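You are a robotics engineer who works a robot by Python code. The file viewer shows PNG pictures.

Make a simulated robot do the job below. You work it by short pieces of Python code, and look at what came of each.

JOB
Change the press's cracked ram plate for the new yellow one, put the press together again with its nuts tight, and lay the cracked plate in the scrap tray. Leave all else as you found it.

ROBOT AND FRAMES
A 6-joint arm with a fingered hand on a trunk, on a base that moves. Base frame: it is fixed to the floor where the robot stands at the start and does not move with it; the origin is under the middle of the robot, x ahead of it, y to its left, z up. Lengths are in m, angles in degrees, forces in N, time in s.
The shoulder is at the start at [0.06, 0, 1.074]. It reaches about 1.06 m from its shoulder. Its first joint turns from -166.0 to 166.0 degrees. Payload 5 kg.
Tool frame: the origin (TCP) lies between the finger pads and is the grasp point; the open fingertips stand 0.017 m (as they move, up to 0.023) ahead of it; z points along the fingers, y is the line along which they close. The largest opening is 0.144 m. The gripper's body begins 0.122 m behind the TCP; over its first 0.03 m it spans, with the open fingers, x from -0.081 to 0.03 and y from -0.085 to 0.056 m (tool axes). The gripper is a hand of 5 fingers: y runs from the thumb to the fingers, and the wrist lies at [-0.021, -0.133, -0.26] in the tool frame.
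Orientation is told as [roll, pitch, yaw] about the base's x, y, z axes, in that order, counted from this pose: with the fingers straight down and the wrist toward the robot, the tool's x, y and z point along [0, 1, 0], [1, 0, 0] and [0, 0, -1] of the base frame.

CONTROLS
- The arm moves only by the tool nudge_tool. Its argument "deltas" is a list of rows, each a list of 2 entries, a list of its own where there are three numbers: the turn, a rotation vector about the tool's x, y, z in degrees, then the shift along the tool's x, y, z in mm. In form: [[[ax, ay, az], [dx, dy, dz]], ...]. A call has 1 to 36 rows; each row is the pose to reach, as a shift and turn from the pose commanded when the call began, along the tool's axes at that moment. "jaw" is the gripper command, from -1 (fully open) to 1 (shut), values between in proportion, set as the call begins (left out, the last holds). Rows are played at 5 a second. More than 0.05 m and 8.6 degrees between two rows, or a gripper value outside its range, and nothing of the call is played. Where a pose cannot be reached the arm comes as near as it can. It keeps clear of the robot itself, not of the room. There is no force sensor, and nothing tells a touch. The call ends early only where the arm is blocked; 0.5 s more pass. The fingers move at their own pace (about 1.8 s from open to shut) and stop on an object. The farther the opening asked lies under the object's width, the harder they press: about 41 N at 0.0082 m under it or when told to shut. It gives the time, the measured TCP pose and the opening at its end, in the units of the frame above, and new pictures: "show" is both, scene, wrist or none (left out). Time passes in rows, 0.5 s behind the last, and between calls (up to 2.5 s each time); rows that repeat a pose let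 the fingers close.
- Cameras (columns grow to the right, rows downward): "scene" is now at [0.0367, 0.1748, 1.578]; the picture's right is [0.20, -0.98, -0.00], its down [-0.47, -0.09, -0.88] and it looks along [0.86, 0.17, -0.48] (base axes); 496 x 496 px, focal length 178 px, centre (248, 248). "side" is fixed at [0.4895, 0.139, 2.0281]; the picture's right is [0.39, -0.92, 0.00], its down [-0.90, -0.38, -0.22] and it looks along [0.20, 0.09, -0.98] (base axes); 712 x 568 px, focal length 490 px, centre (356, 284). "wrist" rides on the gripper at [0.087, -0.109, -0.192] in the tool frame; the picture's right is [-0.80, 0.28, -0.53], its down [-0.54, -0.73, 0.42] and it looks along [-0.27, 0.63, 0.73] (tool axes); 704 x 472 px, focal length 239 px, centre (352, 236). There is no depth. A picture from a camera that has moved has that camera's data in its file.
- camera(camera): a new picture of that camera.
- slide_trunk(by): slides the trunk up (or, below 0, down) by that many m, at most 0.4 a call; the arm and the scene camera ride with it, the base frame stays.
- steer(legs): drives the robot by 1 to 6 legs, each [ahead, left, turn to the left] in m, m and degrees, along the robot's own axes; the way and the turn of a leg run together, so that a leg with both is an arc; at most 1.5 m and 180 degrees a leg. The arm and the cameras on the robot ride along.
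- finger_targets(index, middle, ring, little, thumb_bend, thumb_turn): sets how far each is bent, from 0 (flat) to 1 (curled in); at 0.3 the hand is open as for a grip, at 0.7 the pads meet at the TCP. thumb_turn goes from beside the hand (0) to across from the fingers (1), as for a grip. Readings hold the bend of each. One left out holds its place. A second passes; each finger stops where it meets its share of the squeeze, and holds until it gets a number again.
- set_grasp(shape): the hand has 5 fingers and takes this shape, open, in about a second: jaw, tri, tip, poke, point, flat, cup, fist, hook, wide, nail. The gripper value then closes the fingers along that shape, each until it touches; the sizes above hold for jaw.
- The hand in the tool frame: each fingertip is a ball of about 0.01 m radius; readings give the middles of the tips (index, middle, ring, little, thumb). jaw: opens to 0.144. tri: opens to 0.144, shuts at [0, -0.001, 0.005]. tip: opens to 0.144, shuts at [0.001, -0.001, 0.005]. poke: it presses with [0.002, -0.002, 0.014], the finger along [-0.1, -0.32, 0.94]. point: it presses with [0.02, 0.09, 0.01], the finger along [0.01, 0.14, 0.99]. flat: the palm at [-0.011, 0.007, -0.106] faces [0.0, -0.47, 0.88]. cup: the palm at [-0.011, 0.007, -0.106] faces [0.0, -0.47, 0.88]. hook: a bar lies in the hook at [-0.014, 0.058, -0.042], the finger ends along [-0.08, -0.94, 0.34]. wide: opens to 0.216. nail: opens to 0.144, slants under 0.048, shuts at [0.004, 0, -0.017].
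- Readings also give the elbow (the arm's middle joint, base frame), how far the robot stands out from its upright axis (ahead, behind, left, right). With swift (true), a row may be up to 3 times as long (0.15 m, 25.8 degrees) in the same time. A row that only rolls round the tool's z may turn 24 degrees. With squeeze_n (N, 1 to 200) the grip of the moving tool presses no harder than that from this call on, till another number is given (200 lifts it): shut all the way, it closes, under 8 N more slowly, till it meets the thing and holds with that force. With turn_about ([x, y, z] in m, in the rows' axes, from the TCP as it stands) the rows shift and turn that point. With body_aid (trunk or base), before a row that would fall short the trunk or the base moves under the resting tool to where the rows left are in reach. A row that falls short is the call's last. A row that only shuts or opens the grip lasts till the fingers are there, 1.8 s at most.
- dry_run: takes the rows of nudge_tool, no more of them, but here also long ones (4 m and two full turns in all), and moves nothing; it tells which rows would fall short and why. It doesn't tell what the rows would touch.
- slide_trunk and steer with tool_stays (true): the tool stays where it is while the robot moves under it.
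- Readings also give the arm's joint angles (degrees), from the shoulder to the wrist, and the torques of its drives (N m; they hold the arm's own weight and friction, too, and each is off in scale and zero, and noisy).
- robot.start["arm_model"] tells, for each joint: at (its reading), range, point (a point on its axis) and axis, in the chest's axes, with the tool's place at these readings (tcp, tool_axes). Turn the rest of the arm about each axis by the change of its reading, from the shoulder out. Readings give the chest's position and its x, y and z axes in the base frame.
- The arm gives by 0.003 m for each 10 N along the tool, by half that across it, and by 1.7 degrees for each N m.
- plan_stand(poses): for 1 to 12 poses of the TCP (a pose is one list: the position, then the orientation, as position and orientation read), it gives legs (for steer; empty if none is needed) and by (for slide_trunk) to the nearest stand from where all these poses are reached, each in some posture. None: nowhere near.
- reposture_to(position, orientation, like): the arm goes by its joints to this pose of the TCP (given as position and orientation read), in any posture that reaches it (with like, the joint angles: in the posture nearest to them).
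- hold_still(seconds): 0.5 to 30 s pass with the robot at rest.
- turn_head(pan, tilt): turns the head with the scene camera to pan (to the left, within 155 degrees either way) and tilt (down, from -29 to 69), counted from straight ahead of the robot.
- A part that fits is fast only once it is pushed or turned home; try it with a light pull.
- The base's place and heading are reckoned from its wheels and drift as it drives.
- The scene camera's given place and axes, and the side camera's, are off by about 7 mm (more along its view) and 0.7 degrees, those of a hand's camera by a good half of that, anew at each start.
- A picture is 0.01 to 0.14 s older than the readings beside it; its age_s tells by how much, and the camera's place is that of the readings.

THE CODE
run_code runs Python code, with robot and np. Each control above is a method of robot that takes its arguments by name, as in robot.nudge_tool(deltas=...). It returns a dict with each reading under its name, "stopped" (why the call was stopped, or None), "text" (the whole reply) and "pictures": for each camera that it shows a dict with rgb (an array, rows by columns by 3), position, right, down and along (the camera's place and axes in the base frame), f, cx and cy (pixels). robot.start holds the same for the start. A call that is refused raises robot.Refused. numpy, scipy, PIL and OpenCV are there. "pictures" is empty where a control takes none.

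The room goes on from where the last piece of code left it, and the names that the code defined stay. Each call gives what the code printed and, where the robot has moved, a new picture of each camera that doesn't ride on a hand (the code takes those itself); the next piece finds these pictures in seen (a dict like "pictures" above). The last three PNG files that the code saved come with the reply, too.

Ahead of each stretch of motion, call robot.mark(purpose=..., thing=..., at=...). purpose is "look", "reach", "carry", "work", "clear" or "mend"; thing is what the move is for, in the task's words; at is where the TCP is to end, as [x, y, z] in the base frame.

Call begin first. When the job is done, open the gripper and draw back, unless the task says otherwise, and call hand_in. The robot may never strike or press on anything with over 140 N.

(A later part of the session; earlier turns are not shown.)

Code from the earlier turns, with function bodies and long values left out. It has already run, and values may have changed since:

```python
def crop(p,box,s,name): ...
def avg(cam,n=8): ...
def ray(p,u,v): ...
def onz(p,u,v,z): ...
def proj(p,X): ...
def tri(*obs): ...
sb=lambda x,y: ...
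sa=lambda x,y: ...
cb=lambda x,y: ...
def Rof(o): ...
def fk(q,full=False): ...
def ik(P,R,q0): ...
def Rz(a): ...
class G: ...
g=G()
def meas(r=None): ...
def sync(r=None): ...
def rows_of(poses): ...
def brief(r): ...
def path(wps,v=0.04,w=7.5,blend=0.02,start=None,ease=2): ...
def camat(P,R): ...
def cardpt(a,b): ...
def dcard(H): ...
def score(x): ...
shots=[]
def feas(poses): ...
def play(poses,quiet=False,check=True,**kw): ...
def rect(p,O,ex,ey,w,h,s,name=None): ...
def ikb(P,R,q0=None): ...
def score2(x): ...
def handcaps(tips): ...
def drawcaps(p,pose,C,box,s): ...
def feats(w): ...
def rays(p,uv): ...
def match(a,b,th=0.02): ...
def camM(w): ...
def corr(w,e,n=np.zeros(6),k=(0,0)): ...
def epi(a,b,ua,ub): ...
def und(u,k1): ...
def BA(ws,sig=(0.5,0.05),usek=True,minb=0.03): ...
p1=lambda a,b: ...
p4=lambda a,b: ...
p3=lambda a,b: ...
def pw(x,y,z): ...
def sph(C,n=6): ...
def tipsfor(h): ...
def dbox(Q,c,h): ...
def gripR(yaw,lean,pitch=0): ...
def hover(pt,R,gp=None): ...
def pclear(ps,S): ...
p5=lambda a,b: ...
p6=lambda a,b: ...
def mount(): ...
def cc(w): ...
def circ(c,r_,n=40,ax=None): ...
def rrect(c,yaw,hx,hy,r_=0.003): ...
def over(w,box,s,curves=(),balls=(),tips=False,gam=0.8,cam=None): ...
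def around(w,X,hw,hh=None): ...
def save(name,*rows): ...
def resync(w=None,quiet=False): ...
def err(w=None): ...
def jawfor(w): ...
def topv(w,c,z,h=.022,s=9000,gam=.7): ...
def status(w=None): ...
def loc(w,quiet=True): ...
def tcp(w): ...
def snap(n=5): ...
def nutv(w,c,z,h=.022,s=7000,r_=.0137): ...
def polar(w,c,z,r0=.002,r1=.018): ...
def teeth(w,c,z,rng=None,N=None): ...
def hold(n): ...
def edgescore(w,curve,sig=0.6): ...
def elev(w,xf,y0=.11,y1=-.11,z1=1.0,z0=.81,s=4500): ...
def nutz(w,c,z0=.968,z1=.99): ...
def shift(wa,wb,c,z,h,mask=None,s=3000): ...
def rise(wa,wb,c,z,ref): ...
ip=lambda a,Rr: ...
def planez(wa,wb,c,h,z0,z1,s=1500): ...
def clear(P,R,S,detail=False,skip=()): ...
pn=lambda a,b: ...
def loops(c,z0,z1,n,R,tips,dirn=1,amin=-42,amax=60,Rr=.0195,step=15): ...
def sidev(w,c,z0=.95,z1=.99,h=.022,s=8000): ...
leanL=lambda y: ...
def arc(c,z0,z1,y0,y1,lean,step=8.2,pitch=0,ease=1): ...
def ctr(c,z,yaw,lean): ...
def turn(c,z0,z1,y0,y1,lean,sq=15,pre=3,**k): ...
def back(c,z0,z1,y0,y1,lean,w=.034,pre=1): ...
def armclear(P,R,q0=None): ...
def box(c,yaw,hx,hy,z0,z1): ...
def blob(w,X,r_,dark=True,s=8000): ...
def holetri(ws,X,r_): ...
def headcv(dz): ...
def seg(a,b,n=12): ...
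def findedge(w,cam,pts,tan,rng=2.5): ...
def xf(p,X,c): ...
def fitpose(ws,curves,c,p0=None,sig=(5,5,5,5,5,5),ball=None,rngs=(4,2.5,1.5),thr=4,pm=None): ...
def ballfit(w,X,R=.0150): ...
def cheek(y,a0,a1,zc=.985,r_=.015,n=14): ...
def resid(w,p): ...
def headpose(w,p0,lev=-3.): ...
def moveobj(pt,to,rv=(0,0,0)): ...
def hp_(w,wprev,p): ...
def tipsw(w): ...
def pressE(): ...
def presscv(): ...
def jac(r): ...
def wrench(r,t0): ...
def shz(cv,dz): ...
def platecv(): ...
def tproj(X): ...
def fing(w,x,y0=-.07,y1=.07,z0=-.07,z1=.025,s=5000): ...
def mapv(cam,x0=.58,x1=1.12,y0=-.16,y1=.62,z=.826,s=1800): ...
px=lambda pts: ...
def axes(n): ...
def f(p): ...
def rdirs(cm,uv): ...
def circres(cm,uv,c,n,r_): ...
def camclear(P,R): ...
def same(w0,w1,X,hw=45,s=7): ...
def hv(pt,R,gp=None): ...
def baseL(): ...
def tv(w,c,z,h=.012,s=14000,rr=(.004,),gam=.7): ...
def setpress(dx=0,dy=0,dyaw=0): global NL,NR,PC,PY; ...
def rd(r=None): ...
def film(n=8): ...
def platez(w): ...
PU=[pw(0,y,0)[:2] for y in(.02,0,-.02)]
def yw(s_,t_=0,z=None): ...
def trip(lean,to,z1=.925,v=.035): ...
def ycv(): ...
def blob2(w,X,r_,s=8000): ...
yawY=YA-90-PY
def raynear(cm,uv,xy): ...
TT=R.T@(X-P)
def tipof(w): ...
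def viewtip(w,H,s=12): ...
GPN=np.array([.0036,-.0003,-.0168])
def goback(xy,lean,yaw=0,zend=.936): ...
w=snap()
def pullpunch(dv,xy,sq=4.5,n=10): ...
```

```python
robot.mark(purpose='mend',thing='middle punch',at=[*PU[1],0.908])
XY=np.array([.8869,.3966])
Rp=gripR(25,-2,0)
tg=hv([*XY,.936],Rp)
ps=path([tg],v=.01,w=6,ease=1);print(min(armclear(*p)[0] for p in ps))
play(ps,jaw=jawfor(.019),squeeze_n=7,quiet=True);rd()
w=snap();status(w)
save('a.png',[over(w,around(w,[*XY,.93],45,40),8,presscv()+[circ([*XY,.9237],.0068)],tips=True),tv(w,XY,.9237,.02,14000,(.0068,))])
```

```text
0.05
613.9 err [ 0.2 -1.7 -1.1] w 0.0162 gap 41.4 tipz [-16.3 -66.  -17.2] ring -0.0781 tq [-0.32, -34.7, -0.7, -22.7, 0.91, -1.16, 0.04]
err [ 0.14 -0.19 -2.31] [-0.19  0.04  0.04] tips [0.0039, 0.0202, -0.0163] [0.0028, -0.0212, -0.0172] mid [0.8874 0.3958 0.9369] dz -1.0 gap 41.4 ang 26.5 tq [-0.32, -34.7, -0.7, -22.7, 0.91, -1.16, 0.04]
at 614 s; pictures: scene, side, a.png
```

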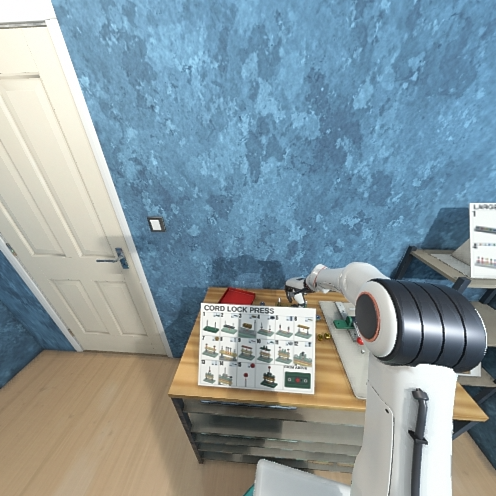

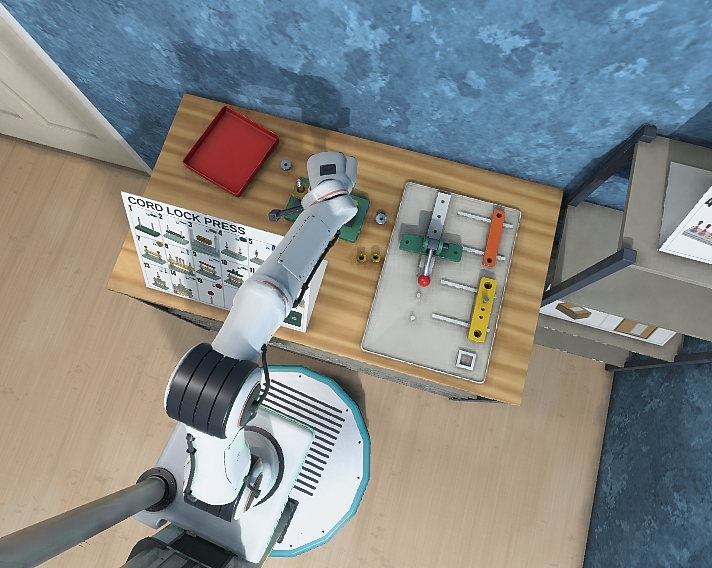

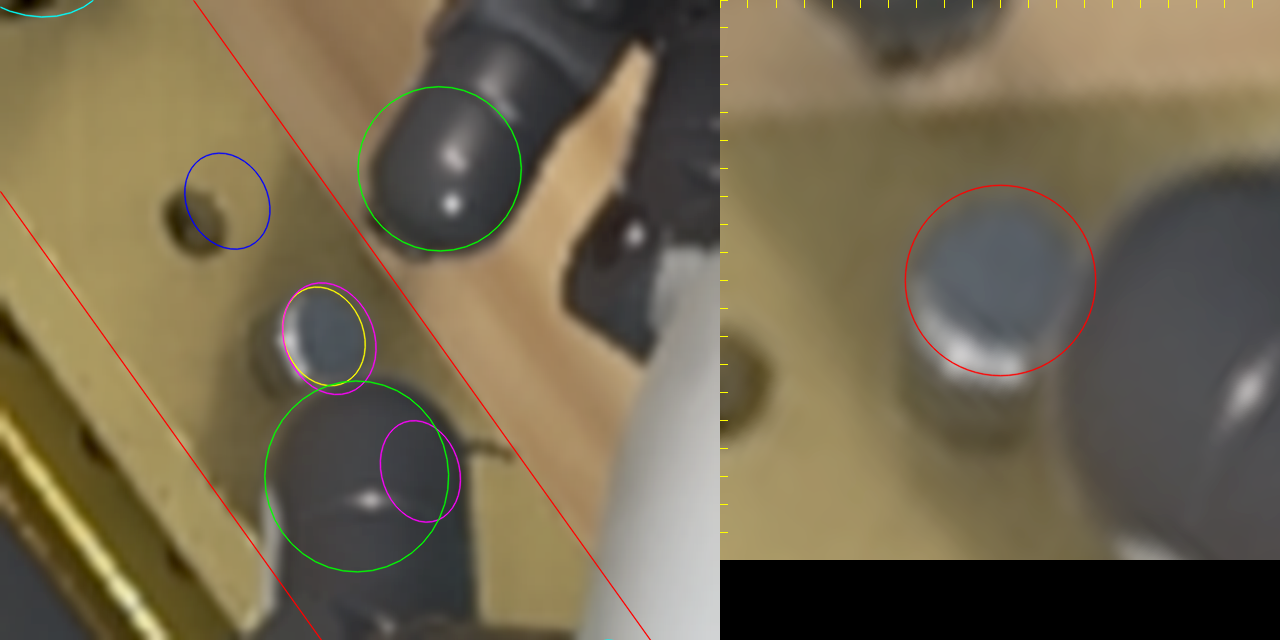

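```python
def pullpunch(dv,xy,sq=6,n=8):
    play(path([(g.P+dv,g.R)],v=.006,ease=1),quiet=True);rd()
    play([(g.P,g.R)]*n,jaw=1,squeeze_n=sq,quiet=True);rd()
    w=snap();status(w)
    ims=[over(w,around(w,[*xy,.93],30,30),8,[circ([*xy,.9237],.0068)],tips=False)]
    if g.r['width']>.004:
        robot.mark(purpose='carry',thing='punch',at=[.80,-.061,.85])
        for k in range(3):
            play(path([(g.P+[0,0,.004],g.R)],v=.001,ease=0),quiet=True);rd()
            w=snap();print('  tips',tipsw(w).mean(0).round(4));ims.append(over(w,around(w,[*xy,.93],30,30),8,[circ([*xy,.9237],.0068)],tips=False))
            if g.r['width']<.0015: break
    save('a.png',ims[:2],ims[2:] or ims[:1]);return w
w=pullpunch([-.0011,.0018,-.0138],XY)
```

```text
615.2 err [-0.7 -1.1 -1. ] w 0.018 gap 39.9 tipz [-16.7 -66.  -17.2] ring -0.0781 tq [1.11, -31.28, -0.41, -21.3, 0.77, -0.6, -0.09]
617.5 err [-0.9 -0.9 -1.4] w 0.0097 gap 29.2 tipz [-16.5 -83.2 -17.5] ring -0.0927 tq [0.98, -31.5, -0.53, -20.63, 0.69, -0.83, -0.08]
err [-0.47  0.66 -0.87] [-0.09  0.05 -0.05] tips [0.0051, 0.0142, -0.0165] [0.0032, -0.015, -0.0175] mid [0.8854 0.3992 0.9248] dz -1.1 gap 29.3 ang 28.6 tq [0.98, -31.5, -0.53, -20.63, 0.69, -0.83, -0.08]
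618.7 err [-0.8 -1.1 -2. ] w 0.006 gap 27.2 tipz [-15.5 -76.6 -17.5] ring -0.089 tq [1.09, -34.63, -0.77, -22.92, 0.71, -1.05, -0.04]
  tips [0.8846 0.3977 0.9266]
619.8 err [ 0.1 -1.5 -2.3] w 0.0057 gap 26.3 tipz [-15.2 -75.9 -17.5] ring -0.0867 tq [0.89, -33.89, -0.3, -23.68, 0.89, -0.97, -0.03]
  tips [0.8855 0.3986 0.9304]
621.1 err [-1.1 -0.8 -2. ] w 0.0057 gap 26.3 tipz [-15.2 -75.9 -17.5] ring -0.0867 tq [0.45, -34.39, -0.75, -23.51, 0.7, -0.96, 0.1]
  tips [0.8854 0.3984 0.9341]
at 621 s; pictures: scene, side, a.png
```

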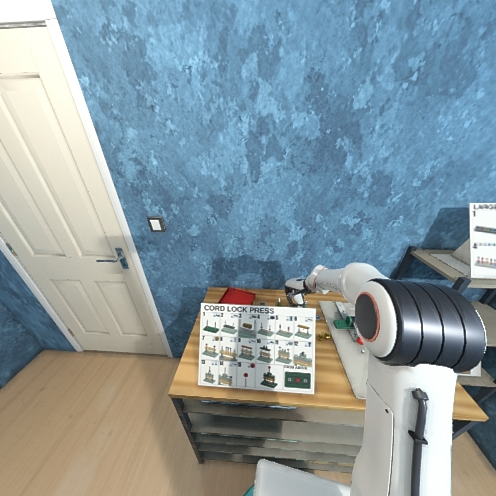

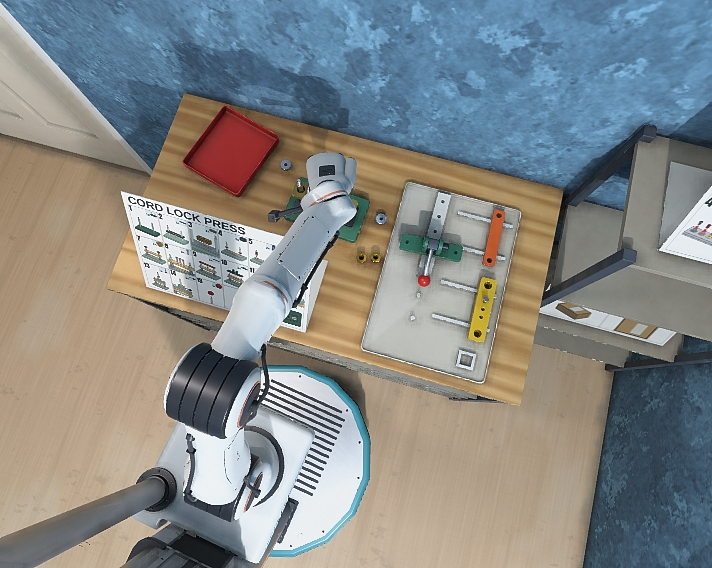

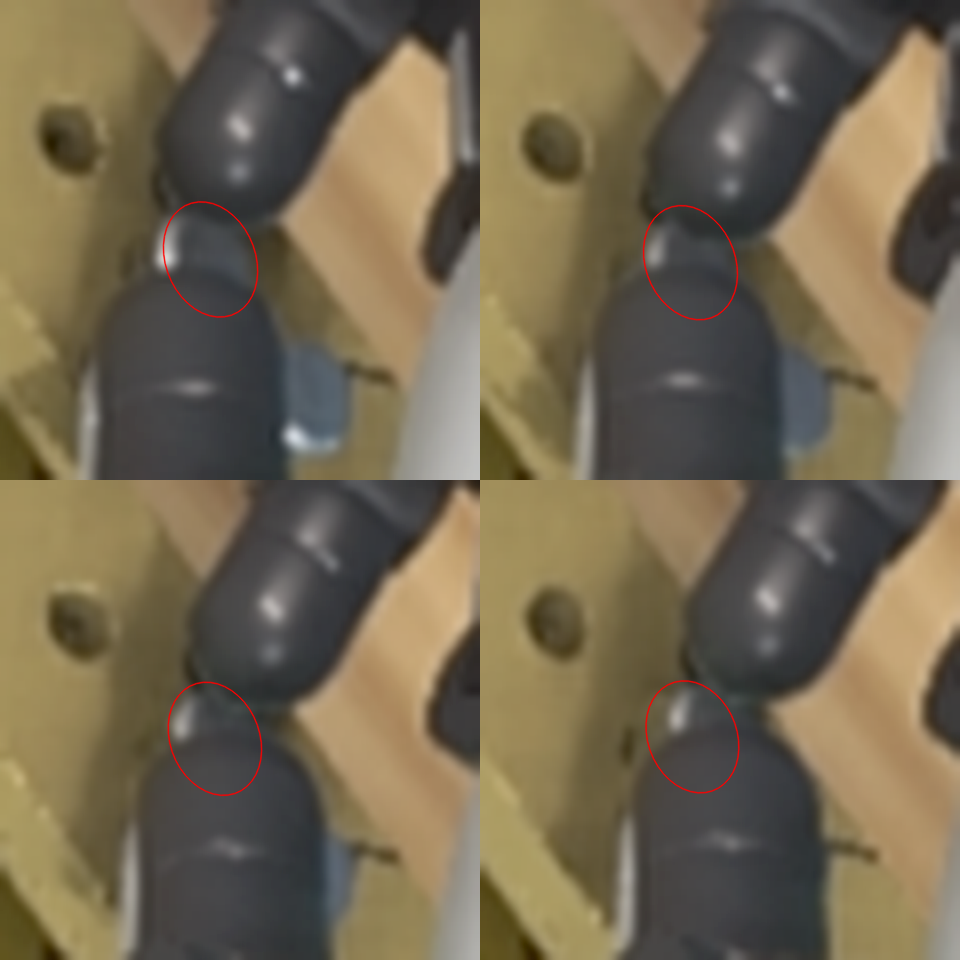

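```python
play(path([(g.P+[0.0005,-.0008,.044],g.R)],v=.007,ease=2),quiet=True);rd()
w=snap();status(w);t=tipsw(w).mean(0);Wp0=w
h0,r0=blob2(w,np.r_[PU[1],.916],.0044);print('old hole',h0.round(4),r0)
b=around(w,t+[0,0,-.03],35,28)
save('a.png',[over(w,b,10,[],gam=1),over(w,b,10,[seg(t,t-[0,0,.043]),circ(t-[0,0,.043],.004),circ(h0,.0044)],gam=1)])
```

```text
623.3 err [-2.2 -1.3 -1.1] w 0.0057 gap 26.3 tipz [-15.2 -75.9 -17.5] ring -0.0867 tq [0.25, -33.77, -0.57, -23.7, 0.94, -1.04, 0.05]
err [-1.2   0.04 -2.44] [-0.15  0.1  -0.07] tips [0.0048, 0.0129, -0.0152] [0.0039, -0.0134, -0.0175] mid [0.8852 0.3981 0.9786] dz -2.4 gap 26.4 ang 26.7 tq [0.25, -33.77, -0.57, -23.7, 0.94, -1.04, 0.05]
old hole [0.8859 0.3966 0.916 ] 0.004513516668382051
at 623 s; pictures: scene, side, a.png
```

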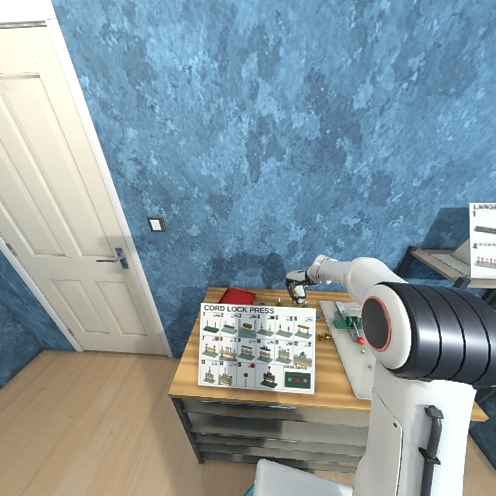

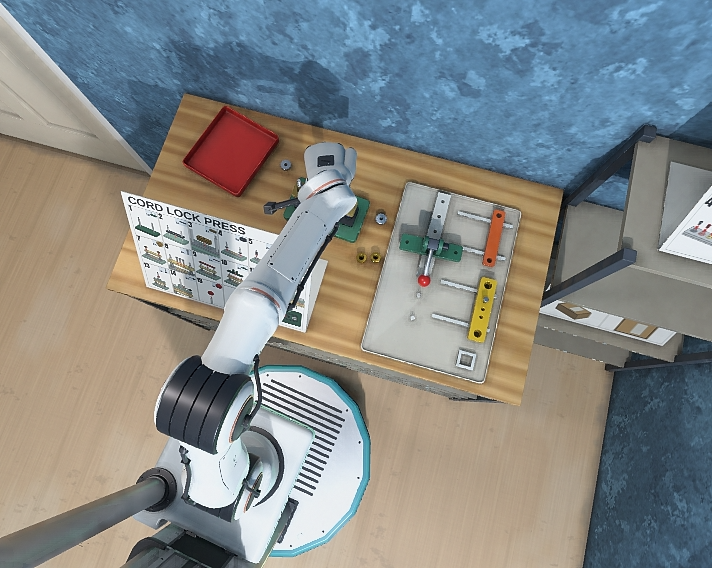

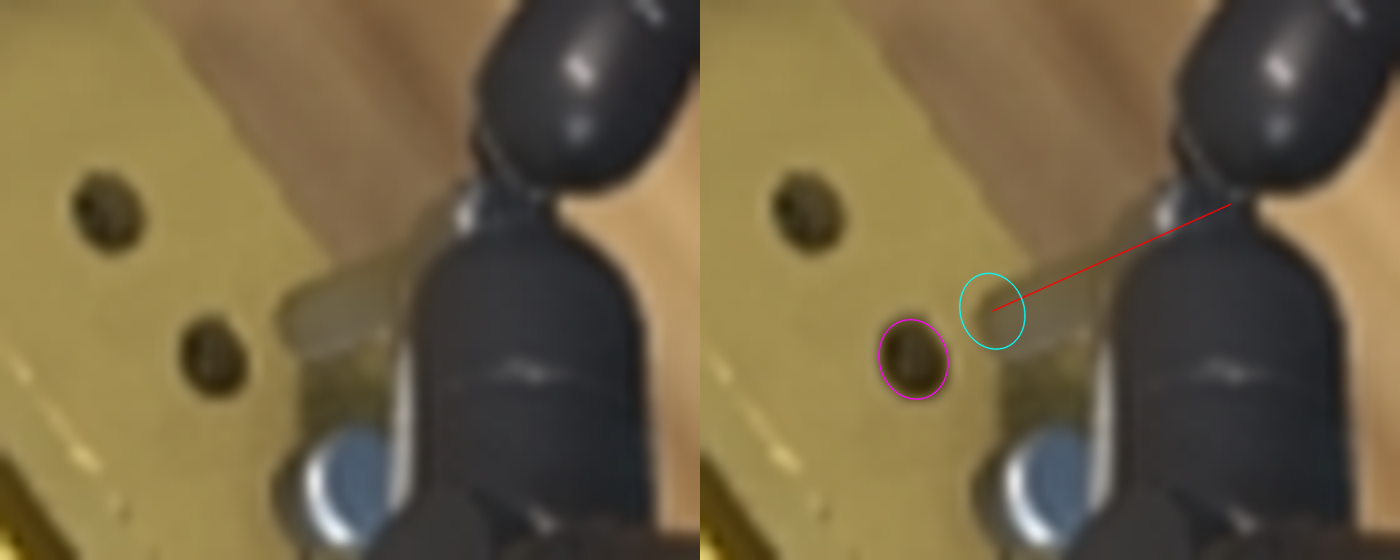

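```python
def calib(w,px,b,h0,s=10):
    global TT
    uv=(np.array(px)+.5)/s-.5+b[:2];X=raynear(cc(w),uv,h0[:2]);t0=tipsw(w).mean(0);print('tip',X.round(4),'rel tips',(X-t0).round(4),'miss',(X-h0)[:2].round(4))
    P,R=tcp(w);TT=R.T@(X-P);print(TT)
calib(Wp0,(310,322),b,h0)
def carrypunch(H,lean,yaw0):
    R1=gripR(yawY,lean,0);t=g.P+g.R@GPN
    end=(H+[0,0,.007]-R1@TT+[.001,.001,.0017],R1)
    wps=[hv([t[0],t[1]-.012,1.03],gripR(yaw0-8,lean,0)),hv([.87,.25,1.025],gripR(.55*yaw0-38,lean,0)),hv([H[0]+.008,H[1]+.05,.975],gripR(yawY+6,lean,0)),(end[0]+[0,0,.03],R1)]
    ps=path(wps,v=.034,w=7.5,blend=.02,ease=3)[:-2];ps+=path([end],v=.01,ease=1,start=ps[-1])
    print(min(armclear(*p)[0] for p in ps),len(ps));print(np.array([p[0]+p[1]@TT for p in ps[:8]]).round(3).tolist())
    play(ps,quiet=True);rd()
    w=snap();print('tip-hole',(tipof(w)-H).round(4))
    save('a.png',[viewtip(w,H),over(w,around(w,H+[0,0,.008],30,24),12,[],gam=1.1)]);return w
H=yw(0);robot.mark(purpose='carry',thing='middle punch',at=[*H[:2],.85])
w=carrypunch(H,-2,25)
```

```text
tip [0.8857 0.3961 0.9364] rel tips [ 0.0005 -0.002  -0.0421] miss [-0.0001 -0.0005]
[ 0.0039 -0.0006  0.0258]
0.101 25
[[0.887, 0.394, 0.947], [0.887, 0.39, 0.963], [0.887, 0.383, 0.983], [0.885, 0.364, 0.99], [0.882, 0.341, 0.989], [0.879, 0.317, 0.988], [0.876, 0.294, 0.987], [0.872, 0.271, 0.987]]
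629.2 err [-0.2 -1.9 -1.6] w 0.0043 gap 26.3 tipz [-14.2 -75.9 -18.8] ring -0.0868 tq [0.34, -37.61, -0.4, -21.22, -1.42, -0.45, -0.03]
tip-hole [-0.0004  0.0014  0.0062]
at 629 s; pictures: scene, side, a.png
```

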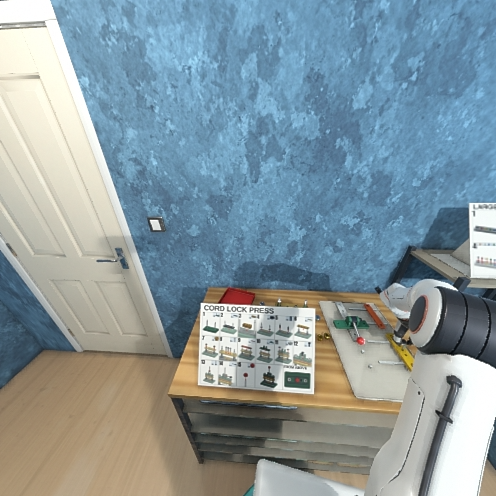

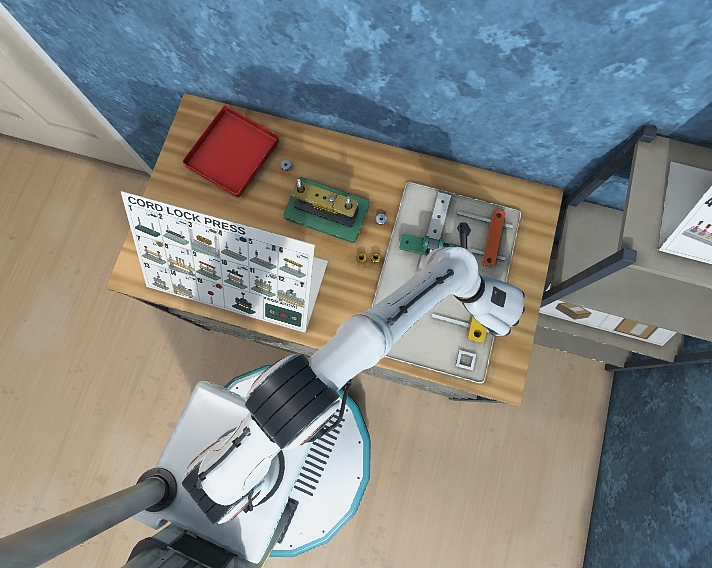

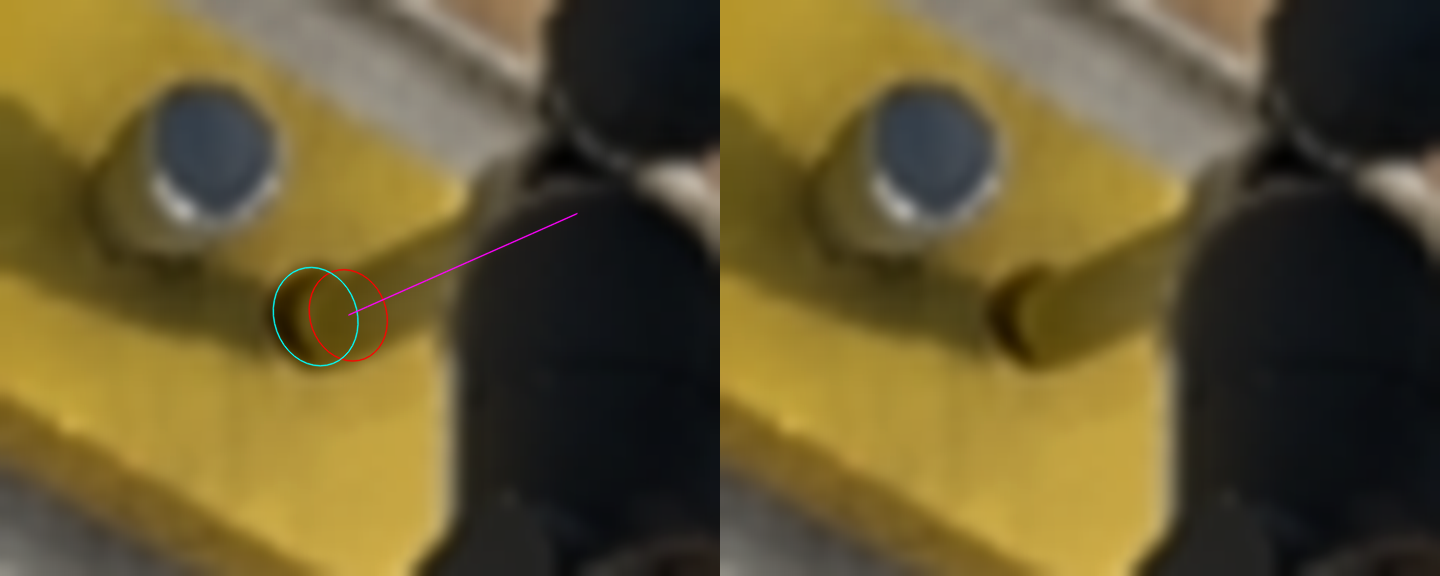

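```python
play(path([(g.P+[.0003,-.0012,-.003],g.R),(g.P+[.0003,-.0012,-.012],g.R)],v=.003,blend=0,ease=1),quiet=True);rd()
w=snap();print((tipof(w)-H).round(4))
save('a.png',[viewtip(w,H),over(w,around(w,H+[0,0,.008],30,24),12,[],gam=1.1)])
```

```text
630.6 err [ 0.1 -1.2 -2.9] w 0.0043 gap 26.3 tipz [-14.2 -75.9 -18.8] ring -0.0868 tq [0.13, -37.45, -0.51, -21.67, -1.43, -0.46, 0.03]
[ 0.001  -0.0009 -0.0056]
at 631 s; pictures: scene, side, a.png
```

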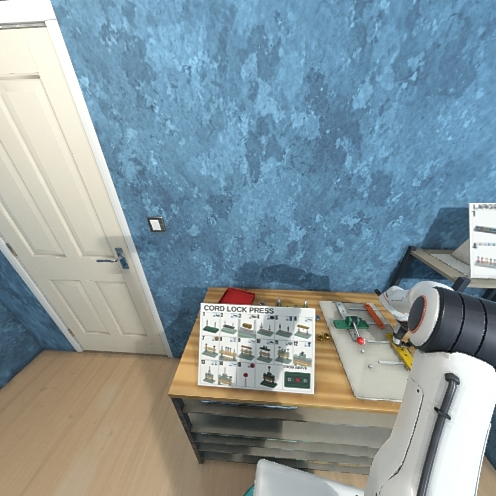

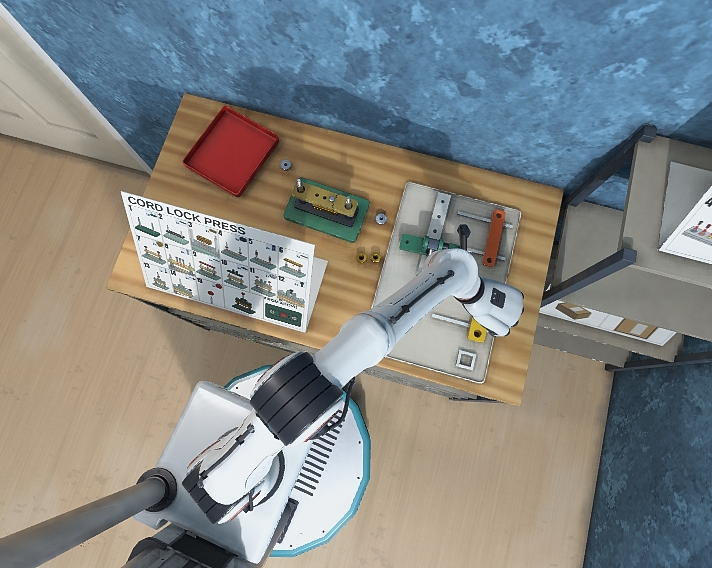

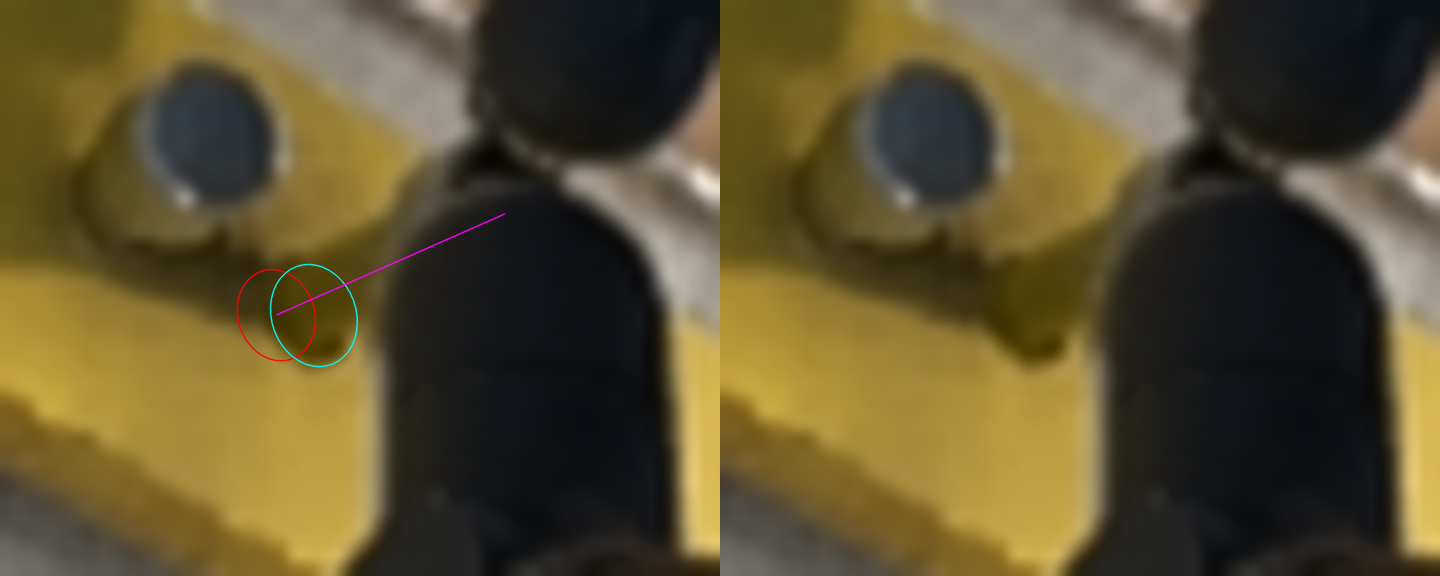

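```python
def droppunch(dv,H,name):
    play(path([(g.P+dv,g.R)],v=.004,ease=1),quiet=True);rd()
    robot.mark(purpose='clear',thing=name,at=[*H[:2],.90])
    P0=g.P.copy()
    play([(P0,g.R)]*3+path([(P0+[0,0,.04],g.R)],v=.015,ease=1),jaw=jawfor(.019),squeeze_n=7,quiet=True);rd()
    w=snap();return over(w,around(w,H+[0,0,.008],40,30),9,[circ(H,.0044),circ(H+[0,0,.015],.0068)],gam=1.0)
im=droppunch([-.0007,.0006,-.0125],H,'middle punch')
def onx(w,uv,x):
    P,R=tcp(w);o,d=ray(cc(w),*uv);o=R.T@(o-P);d=R.T@d;return o+d*(x-o[0])/d[0]
w=shots[119];b=around(w,[.8829,.4603,.93],80,65)
for nm,p_ in(('DIP',(875,430)),('PIP',(965,185))): print(nm,onx(w,(np.array(p_)+.5)/8-.5+b[:2],-.004).round(4))
def handv(w,s=7):
    b=tuple(int(v) for v in(300,130,470,270));im=over(w,b,s,gam=.55)
    return im
save('a.png',im);save('b.png',[handv(shots[108],4),handv(shots[109],4)],[handv(shots[115],4),handv(shots[-1],4)])
```

```text
632.0 err [ 0.3 -2.6 -2. ] w 0.0043 gap 26.3 tipz [-14.2 -75.9 -18.8] ring -0.0868 tq [0.33, -36.75, -0.46, -21.38, -1.35, -0.58, 0.01]
634.7 err [ 0.4 -2.  -2. ] w 0.0198 gap 41.6 tipz [-16.2 -67.  -17.5] ring -0.0785 tq [0.51, -37.52, -1.01, -22.08, -1.28, -0.48, -0.12]
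DIP [-0.004   0.0016 -0.0482]
PIP [-0.004   0.0327 -0.0549]
at 635 s; pictures: scene, side, a.png, b.png
```

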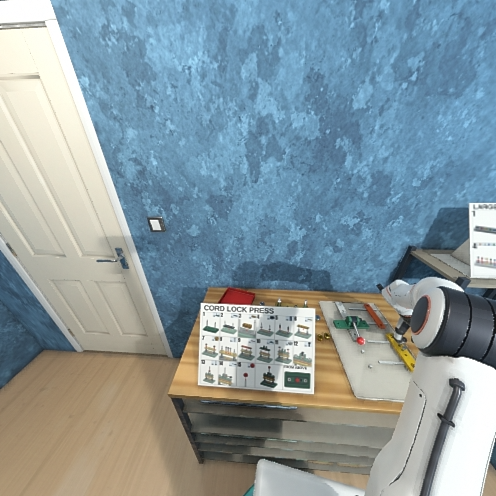

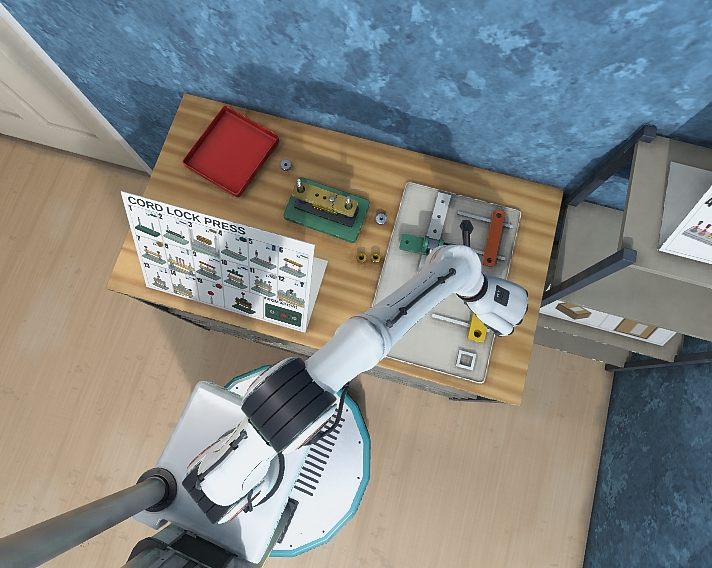

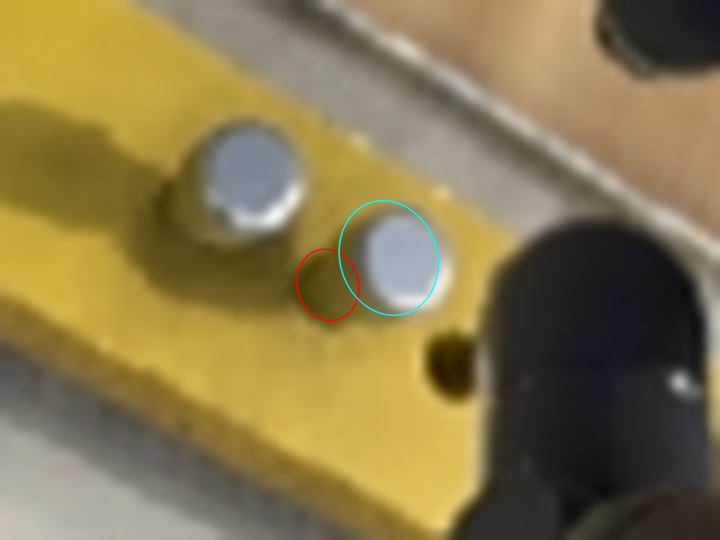

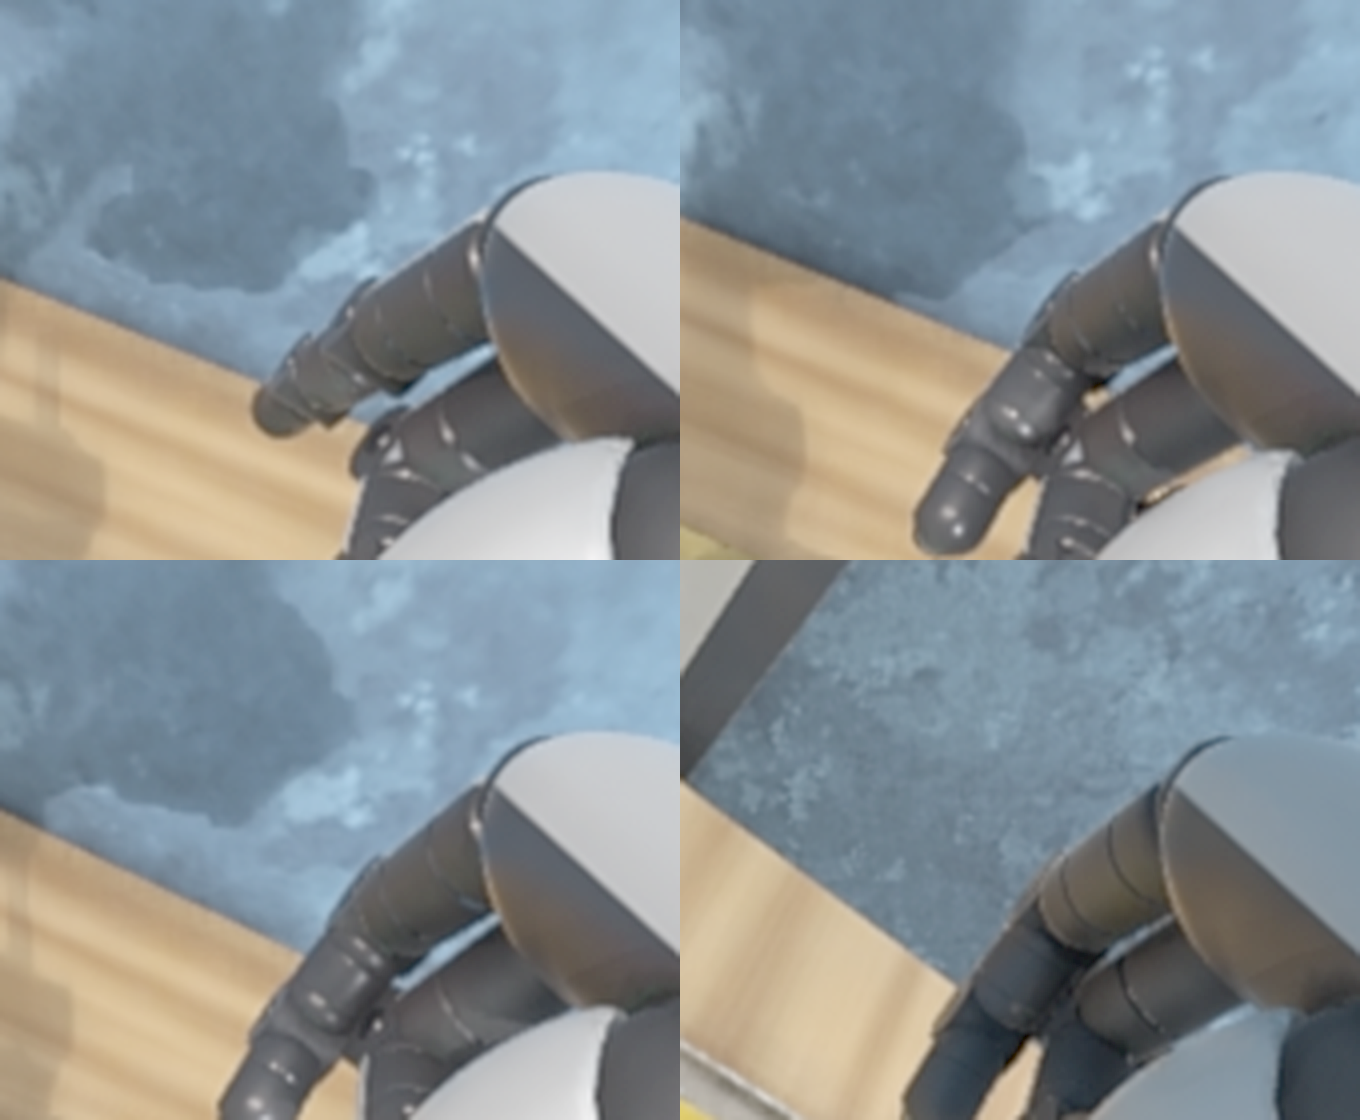

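```python
XY=PU[2]+[-.0001,-.0003]
robot.mark(purpose='reach',thing='right punch',at=[*XY,0.908])
def goback(xy,lean,yaw=0,zend=.936):
    Rp=gripR(yaw,lean,0)
    wps=[hv([.815,-.02,.965],gripR(yawY+8,lean,0)),hv([.865,.22,1.003],gripR(-38+.6*yaw,lean,0)),hv([xy[0],xy[1]-.003,1.003],Rp),hv([*xy,.972],Rp),hv([*xy,zend],Rp)]
    ps=path(wps[:4],v=.04,w=8,blend=.015,ease=2)[:-1];ps+=path(wps[4:],v=.010,ease=1,start=ps[-1])
    print(min(armclear(*p)[0] for p in ps),min(camclear(*p) for p in ps),len(ps))
    print(np.array([p[0]+p[1]@GPN for p in ps[-12:-3]]).round(3).tolist())
    play(ps,quiet=True);rd()
goback(XY,-2,45)
w=snap();status(w);print(XY)
save('a.png',[over(w,around(w,[*XY,.93],55,45),7,presscv()+[circ([*XY,.9237],.0068)],tips=True),tv(w,XY,.9237,.02,14000,(.0068,))])
```

```text
0.09 0.037 25
[[0.874, 0.282, 1.006], [0.877, 0.304, 1.006], [0.881, 0.326, 1.006], [0.884, 0.347, 1.006], [0.887, 0.369, 1.005], [0.888, 0.375, 0.988], [0.888, 0.376, 0.984], [0.888, 0.376, 0.974], [0.888, 0.376, 0.964]]
640.2 err [-2.9 -0.9 -2. ] w 0.0198 gap 41.6 tipz [-16.2 -67.  -17.5] ring -0.0785 tq [0.65, -36.28, -1.16, -22.46, 1.53, -0.09, -0.13]
err [-1.62  1.12 -2.62] [-0.2   0.39 -0.23] tips [0.0038, 0.0208, -0.0162] [0.003, -0.0208, -0.0175] mid [0.8866 0.3779 0.9367] dz -1.6 gap 41.6 ang 45.8 tq [0.65, -36.28, -1.16, -22.46, 1.53, -0.09, -0.13]
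[0.8874 0.377 ]
at 640 s; pictures: scene, side, a.png
```

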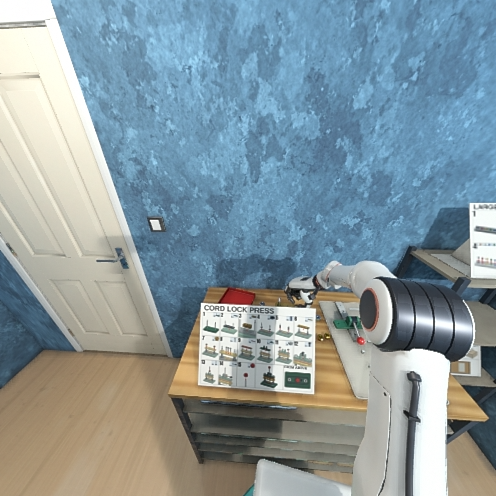

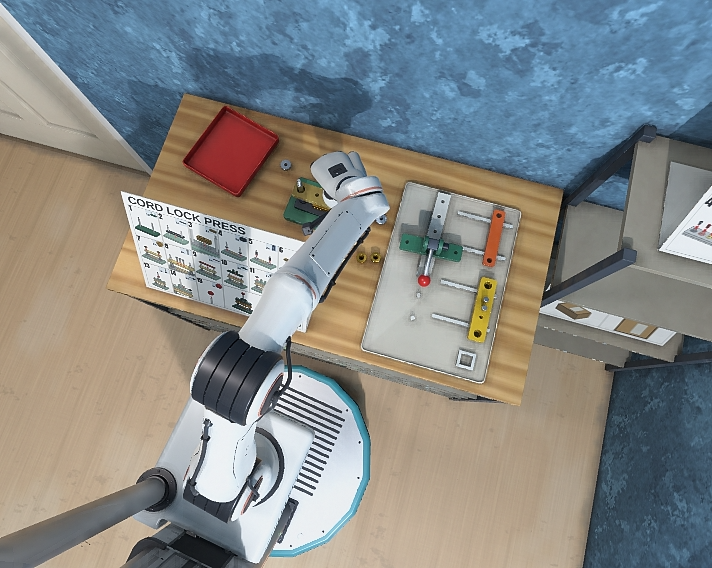

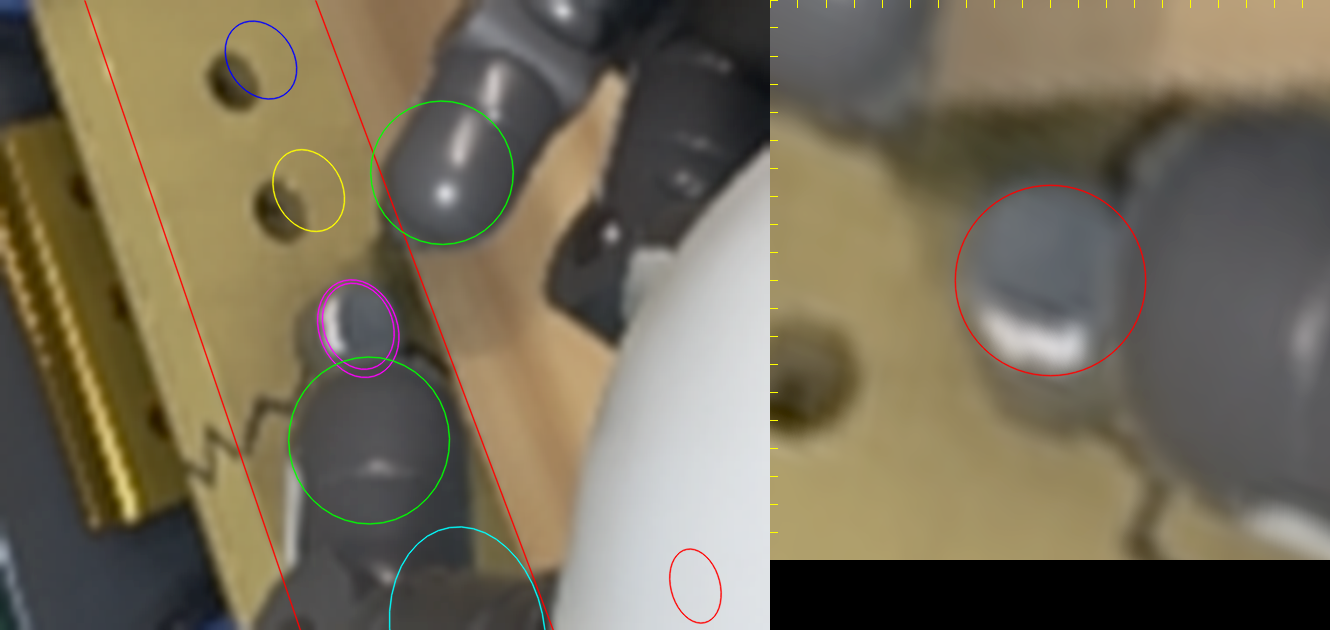

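```python
play(path([(g.P+[.0006,.0001,-.0136],g.R)],v=.006,ease=1),quiet=True);rd()
play([(g.P,g.R)]*8,jaw=1,squeeze_n=6,quiet=True);rd()
w=snap();status(w)
ims=[over(w,around(w,[*XY,.93],30,28),10,[circ([*XY,.9237],.0068)],tips=False)]
if g.r['width']>.004:
    robot.mark(purpose='carry',thing='right punch',at=[*yw(-.02)[:2],.85])
    play(path([(g.P+[0,0,.012],g.R)],v=.001,ease=0),quiet=True);rd()
    if g.r['width']>.002:
        play(path([(g.P+[0.0005,-.0005,.044],g.R)],v=.007,ease=2),quiet=True);rd()
    w=snap();status(w);t=tipsw(w).mean(0);Wp0=w
    b=around(w,t+[0,0,-.03],35,28);ims.append(over(w,b,10,[],gam=1))
save('a.png',ims[-1:],ims[:1])
```

```text
641.3 err [-2.2  0.4  0.2] w 0.0204 gap 40.9 tipz [-17.1 -67.  -17.5] ring -0.0785 tq [1.4, -33.75, -0.79, -19.18, 1.24, 0.02, -0.06]
643.8 err [-2.7  0.6 -0.3] w 0.0093 gap 27.0 tipz [-17.6 -82.6 -19.2] ring -0.0934 tq [1.09, -33.75, -0.52, -20.38, 1.05, -0.18, -0.06]
err [-2.33  2.59 -1.25] [-0.11  0.3  -0.25] tips [0.0053, 0.0122, -0.0176] [0.0036, -0.0148, -0.0192] mid [0.8848 0.3793 0.926 ] dz -1.8 gap 27.1 ang 48.2 tq [1.09, -33.75, -0.52, -20.38, 1.05, -0.18, -0.06]
646.5 err [-2.2 -0.4 -2.2] w 0.0068 gap 26.8 tipz [-16.2 -76.3 -18.1] ring -0.0869 tq [-0.02, -37.04, -0.18, -23.2, 1.41, 0.09, -0.06]
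648.9 err [-1.3  0.4 -2.6] w 0.0068 gap 26.8 tipz [-16.2 -76.3 -18.1] ring -0.0869 tq [0.5, -35.01, 0.09, -23.95, 1.67, -0.11, -0.08]
err [-1.14  1.91 -2.79] [-0.2   0.36 -0.23] tips [0.0049, 0.0132, -0.0162] [0.0025, -0.0136, -0.0181] mid [0.8878 0.3784 0.9793] dz -2.2 gap 27.0 ang 49.8 tq [0.5, -35.01, 0.09, -23.95, 1.67, -0.11, -0.08]
at 649 s; pictures: scene, side, a.png
```

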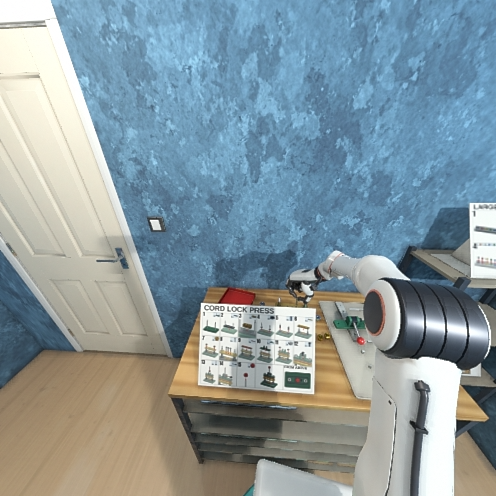

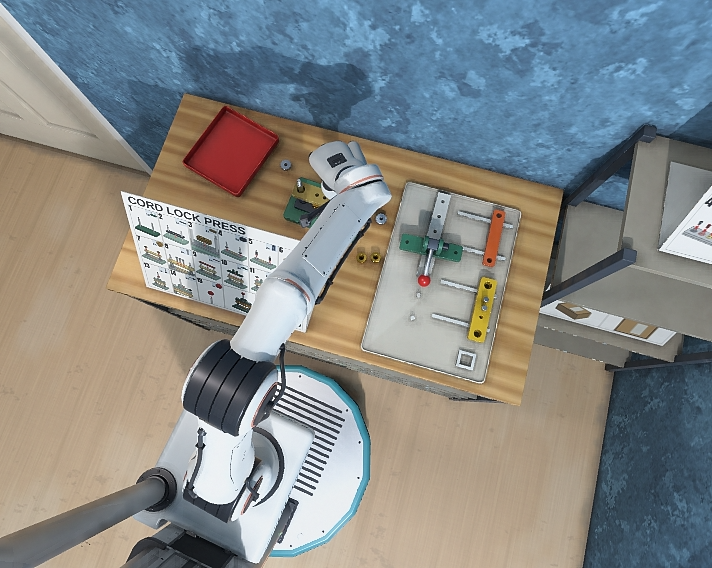

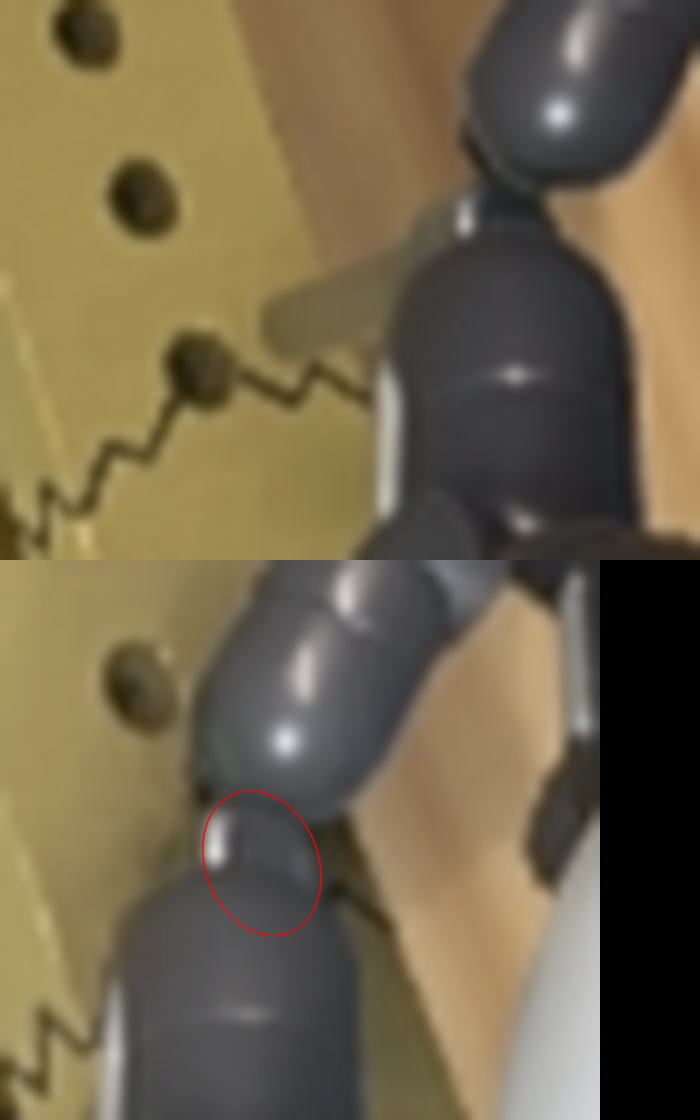

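```python
h0,r0=blob2(Wp0,np.r_[PU[2],.916],.0044);print(h0.round(4),r0)
calib(Wp0,(295,322),b,h0)
def carrypunch(H,lean,yaw0):
    R1=gripR(yawY,lean,0);t=g.P+g.R@GPN
    end=(H+[0,0,.007]-R1@TT+[.001,.0002,.0017],R1)
    wps=[hv([t[0],t[1]-.002,1.035],gripR(yaw0-6,lean,0)),hv([.87,.25,1.027],gripR(.55*yaw0-38,lean,0)),hv([H[0]+.008,H[1]+.05,.975],gripR(yawY+6,lean,0)),(end[0]+[0,0,.03],R1)]
    ps=path(wps,v=.034,w=7.5,blend=.02,ease=3)[:-2];ps+=path([end],v=.01,ease=1,start=ps[-1])
    print(min(armclear(*p)[0] for p in ps),len(ps));print(np.array([p[0]+p[1]@TT for p in ps[:8]]).round(3).tolist())
    play(ps,quiet=True);rd()
    w=snap();print('tip-hole',(tipof(w)-H).round(4))
    save('a.png',[viewtip(w,H),over(w,around(w,H+[0,0,.008],30,24),12,[],gam=1.1)]);return w
H=yw(-.02)
w=carrypunch(H,-2,45)
```

```text
[0.8875 0.3741 0.916 ] 0.006718099459406759
tip [0.8871 0.3771 0.9372] rel tips [-0.0007 -0.0013 -0.0421] miss [-0.0004  0.003 ]
[ 0.0048 -0.0014  0.0249]
0.128 28
[[0.888, 0.375, 0.948], [0.889, 0.374, 0.965], [0.888, 0.372, 0.988], [0.886, 0.359, 0.996], [0.884, 0.342, 0.995], [0.881, 0.325, 0.993], [0.878, 0.307, 0.992], [0.875, 0.29, 0.991]]
654.7 err [-2.4 -0.3 -1.3] w 0.0063 gap 26.8 tipz [-16.2 -76.3 -18.1] ring -0.0876 tq [-0.15, -36.72, -0.32, -21.57, -1.36, -0.55, -0.01]
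tip-hole [-0.0022 -0.0005  0.0064]
at 655 s; pictures: scene, side, a.png
```

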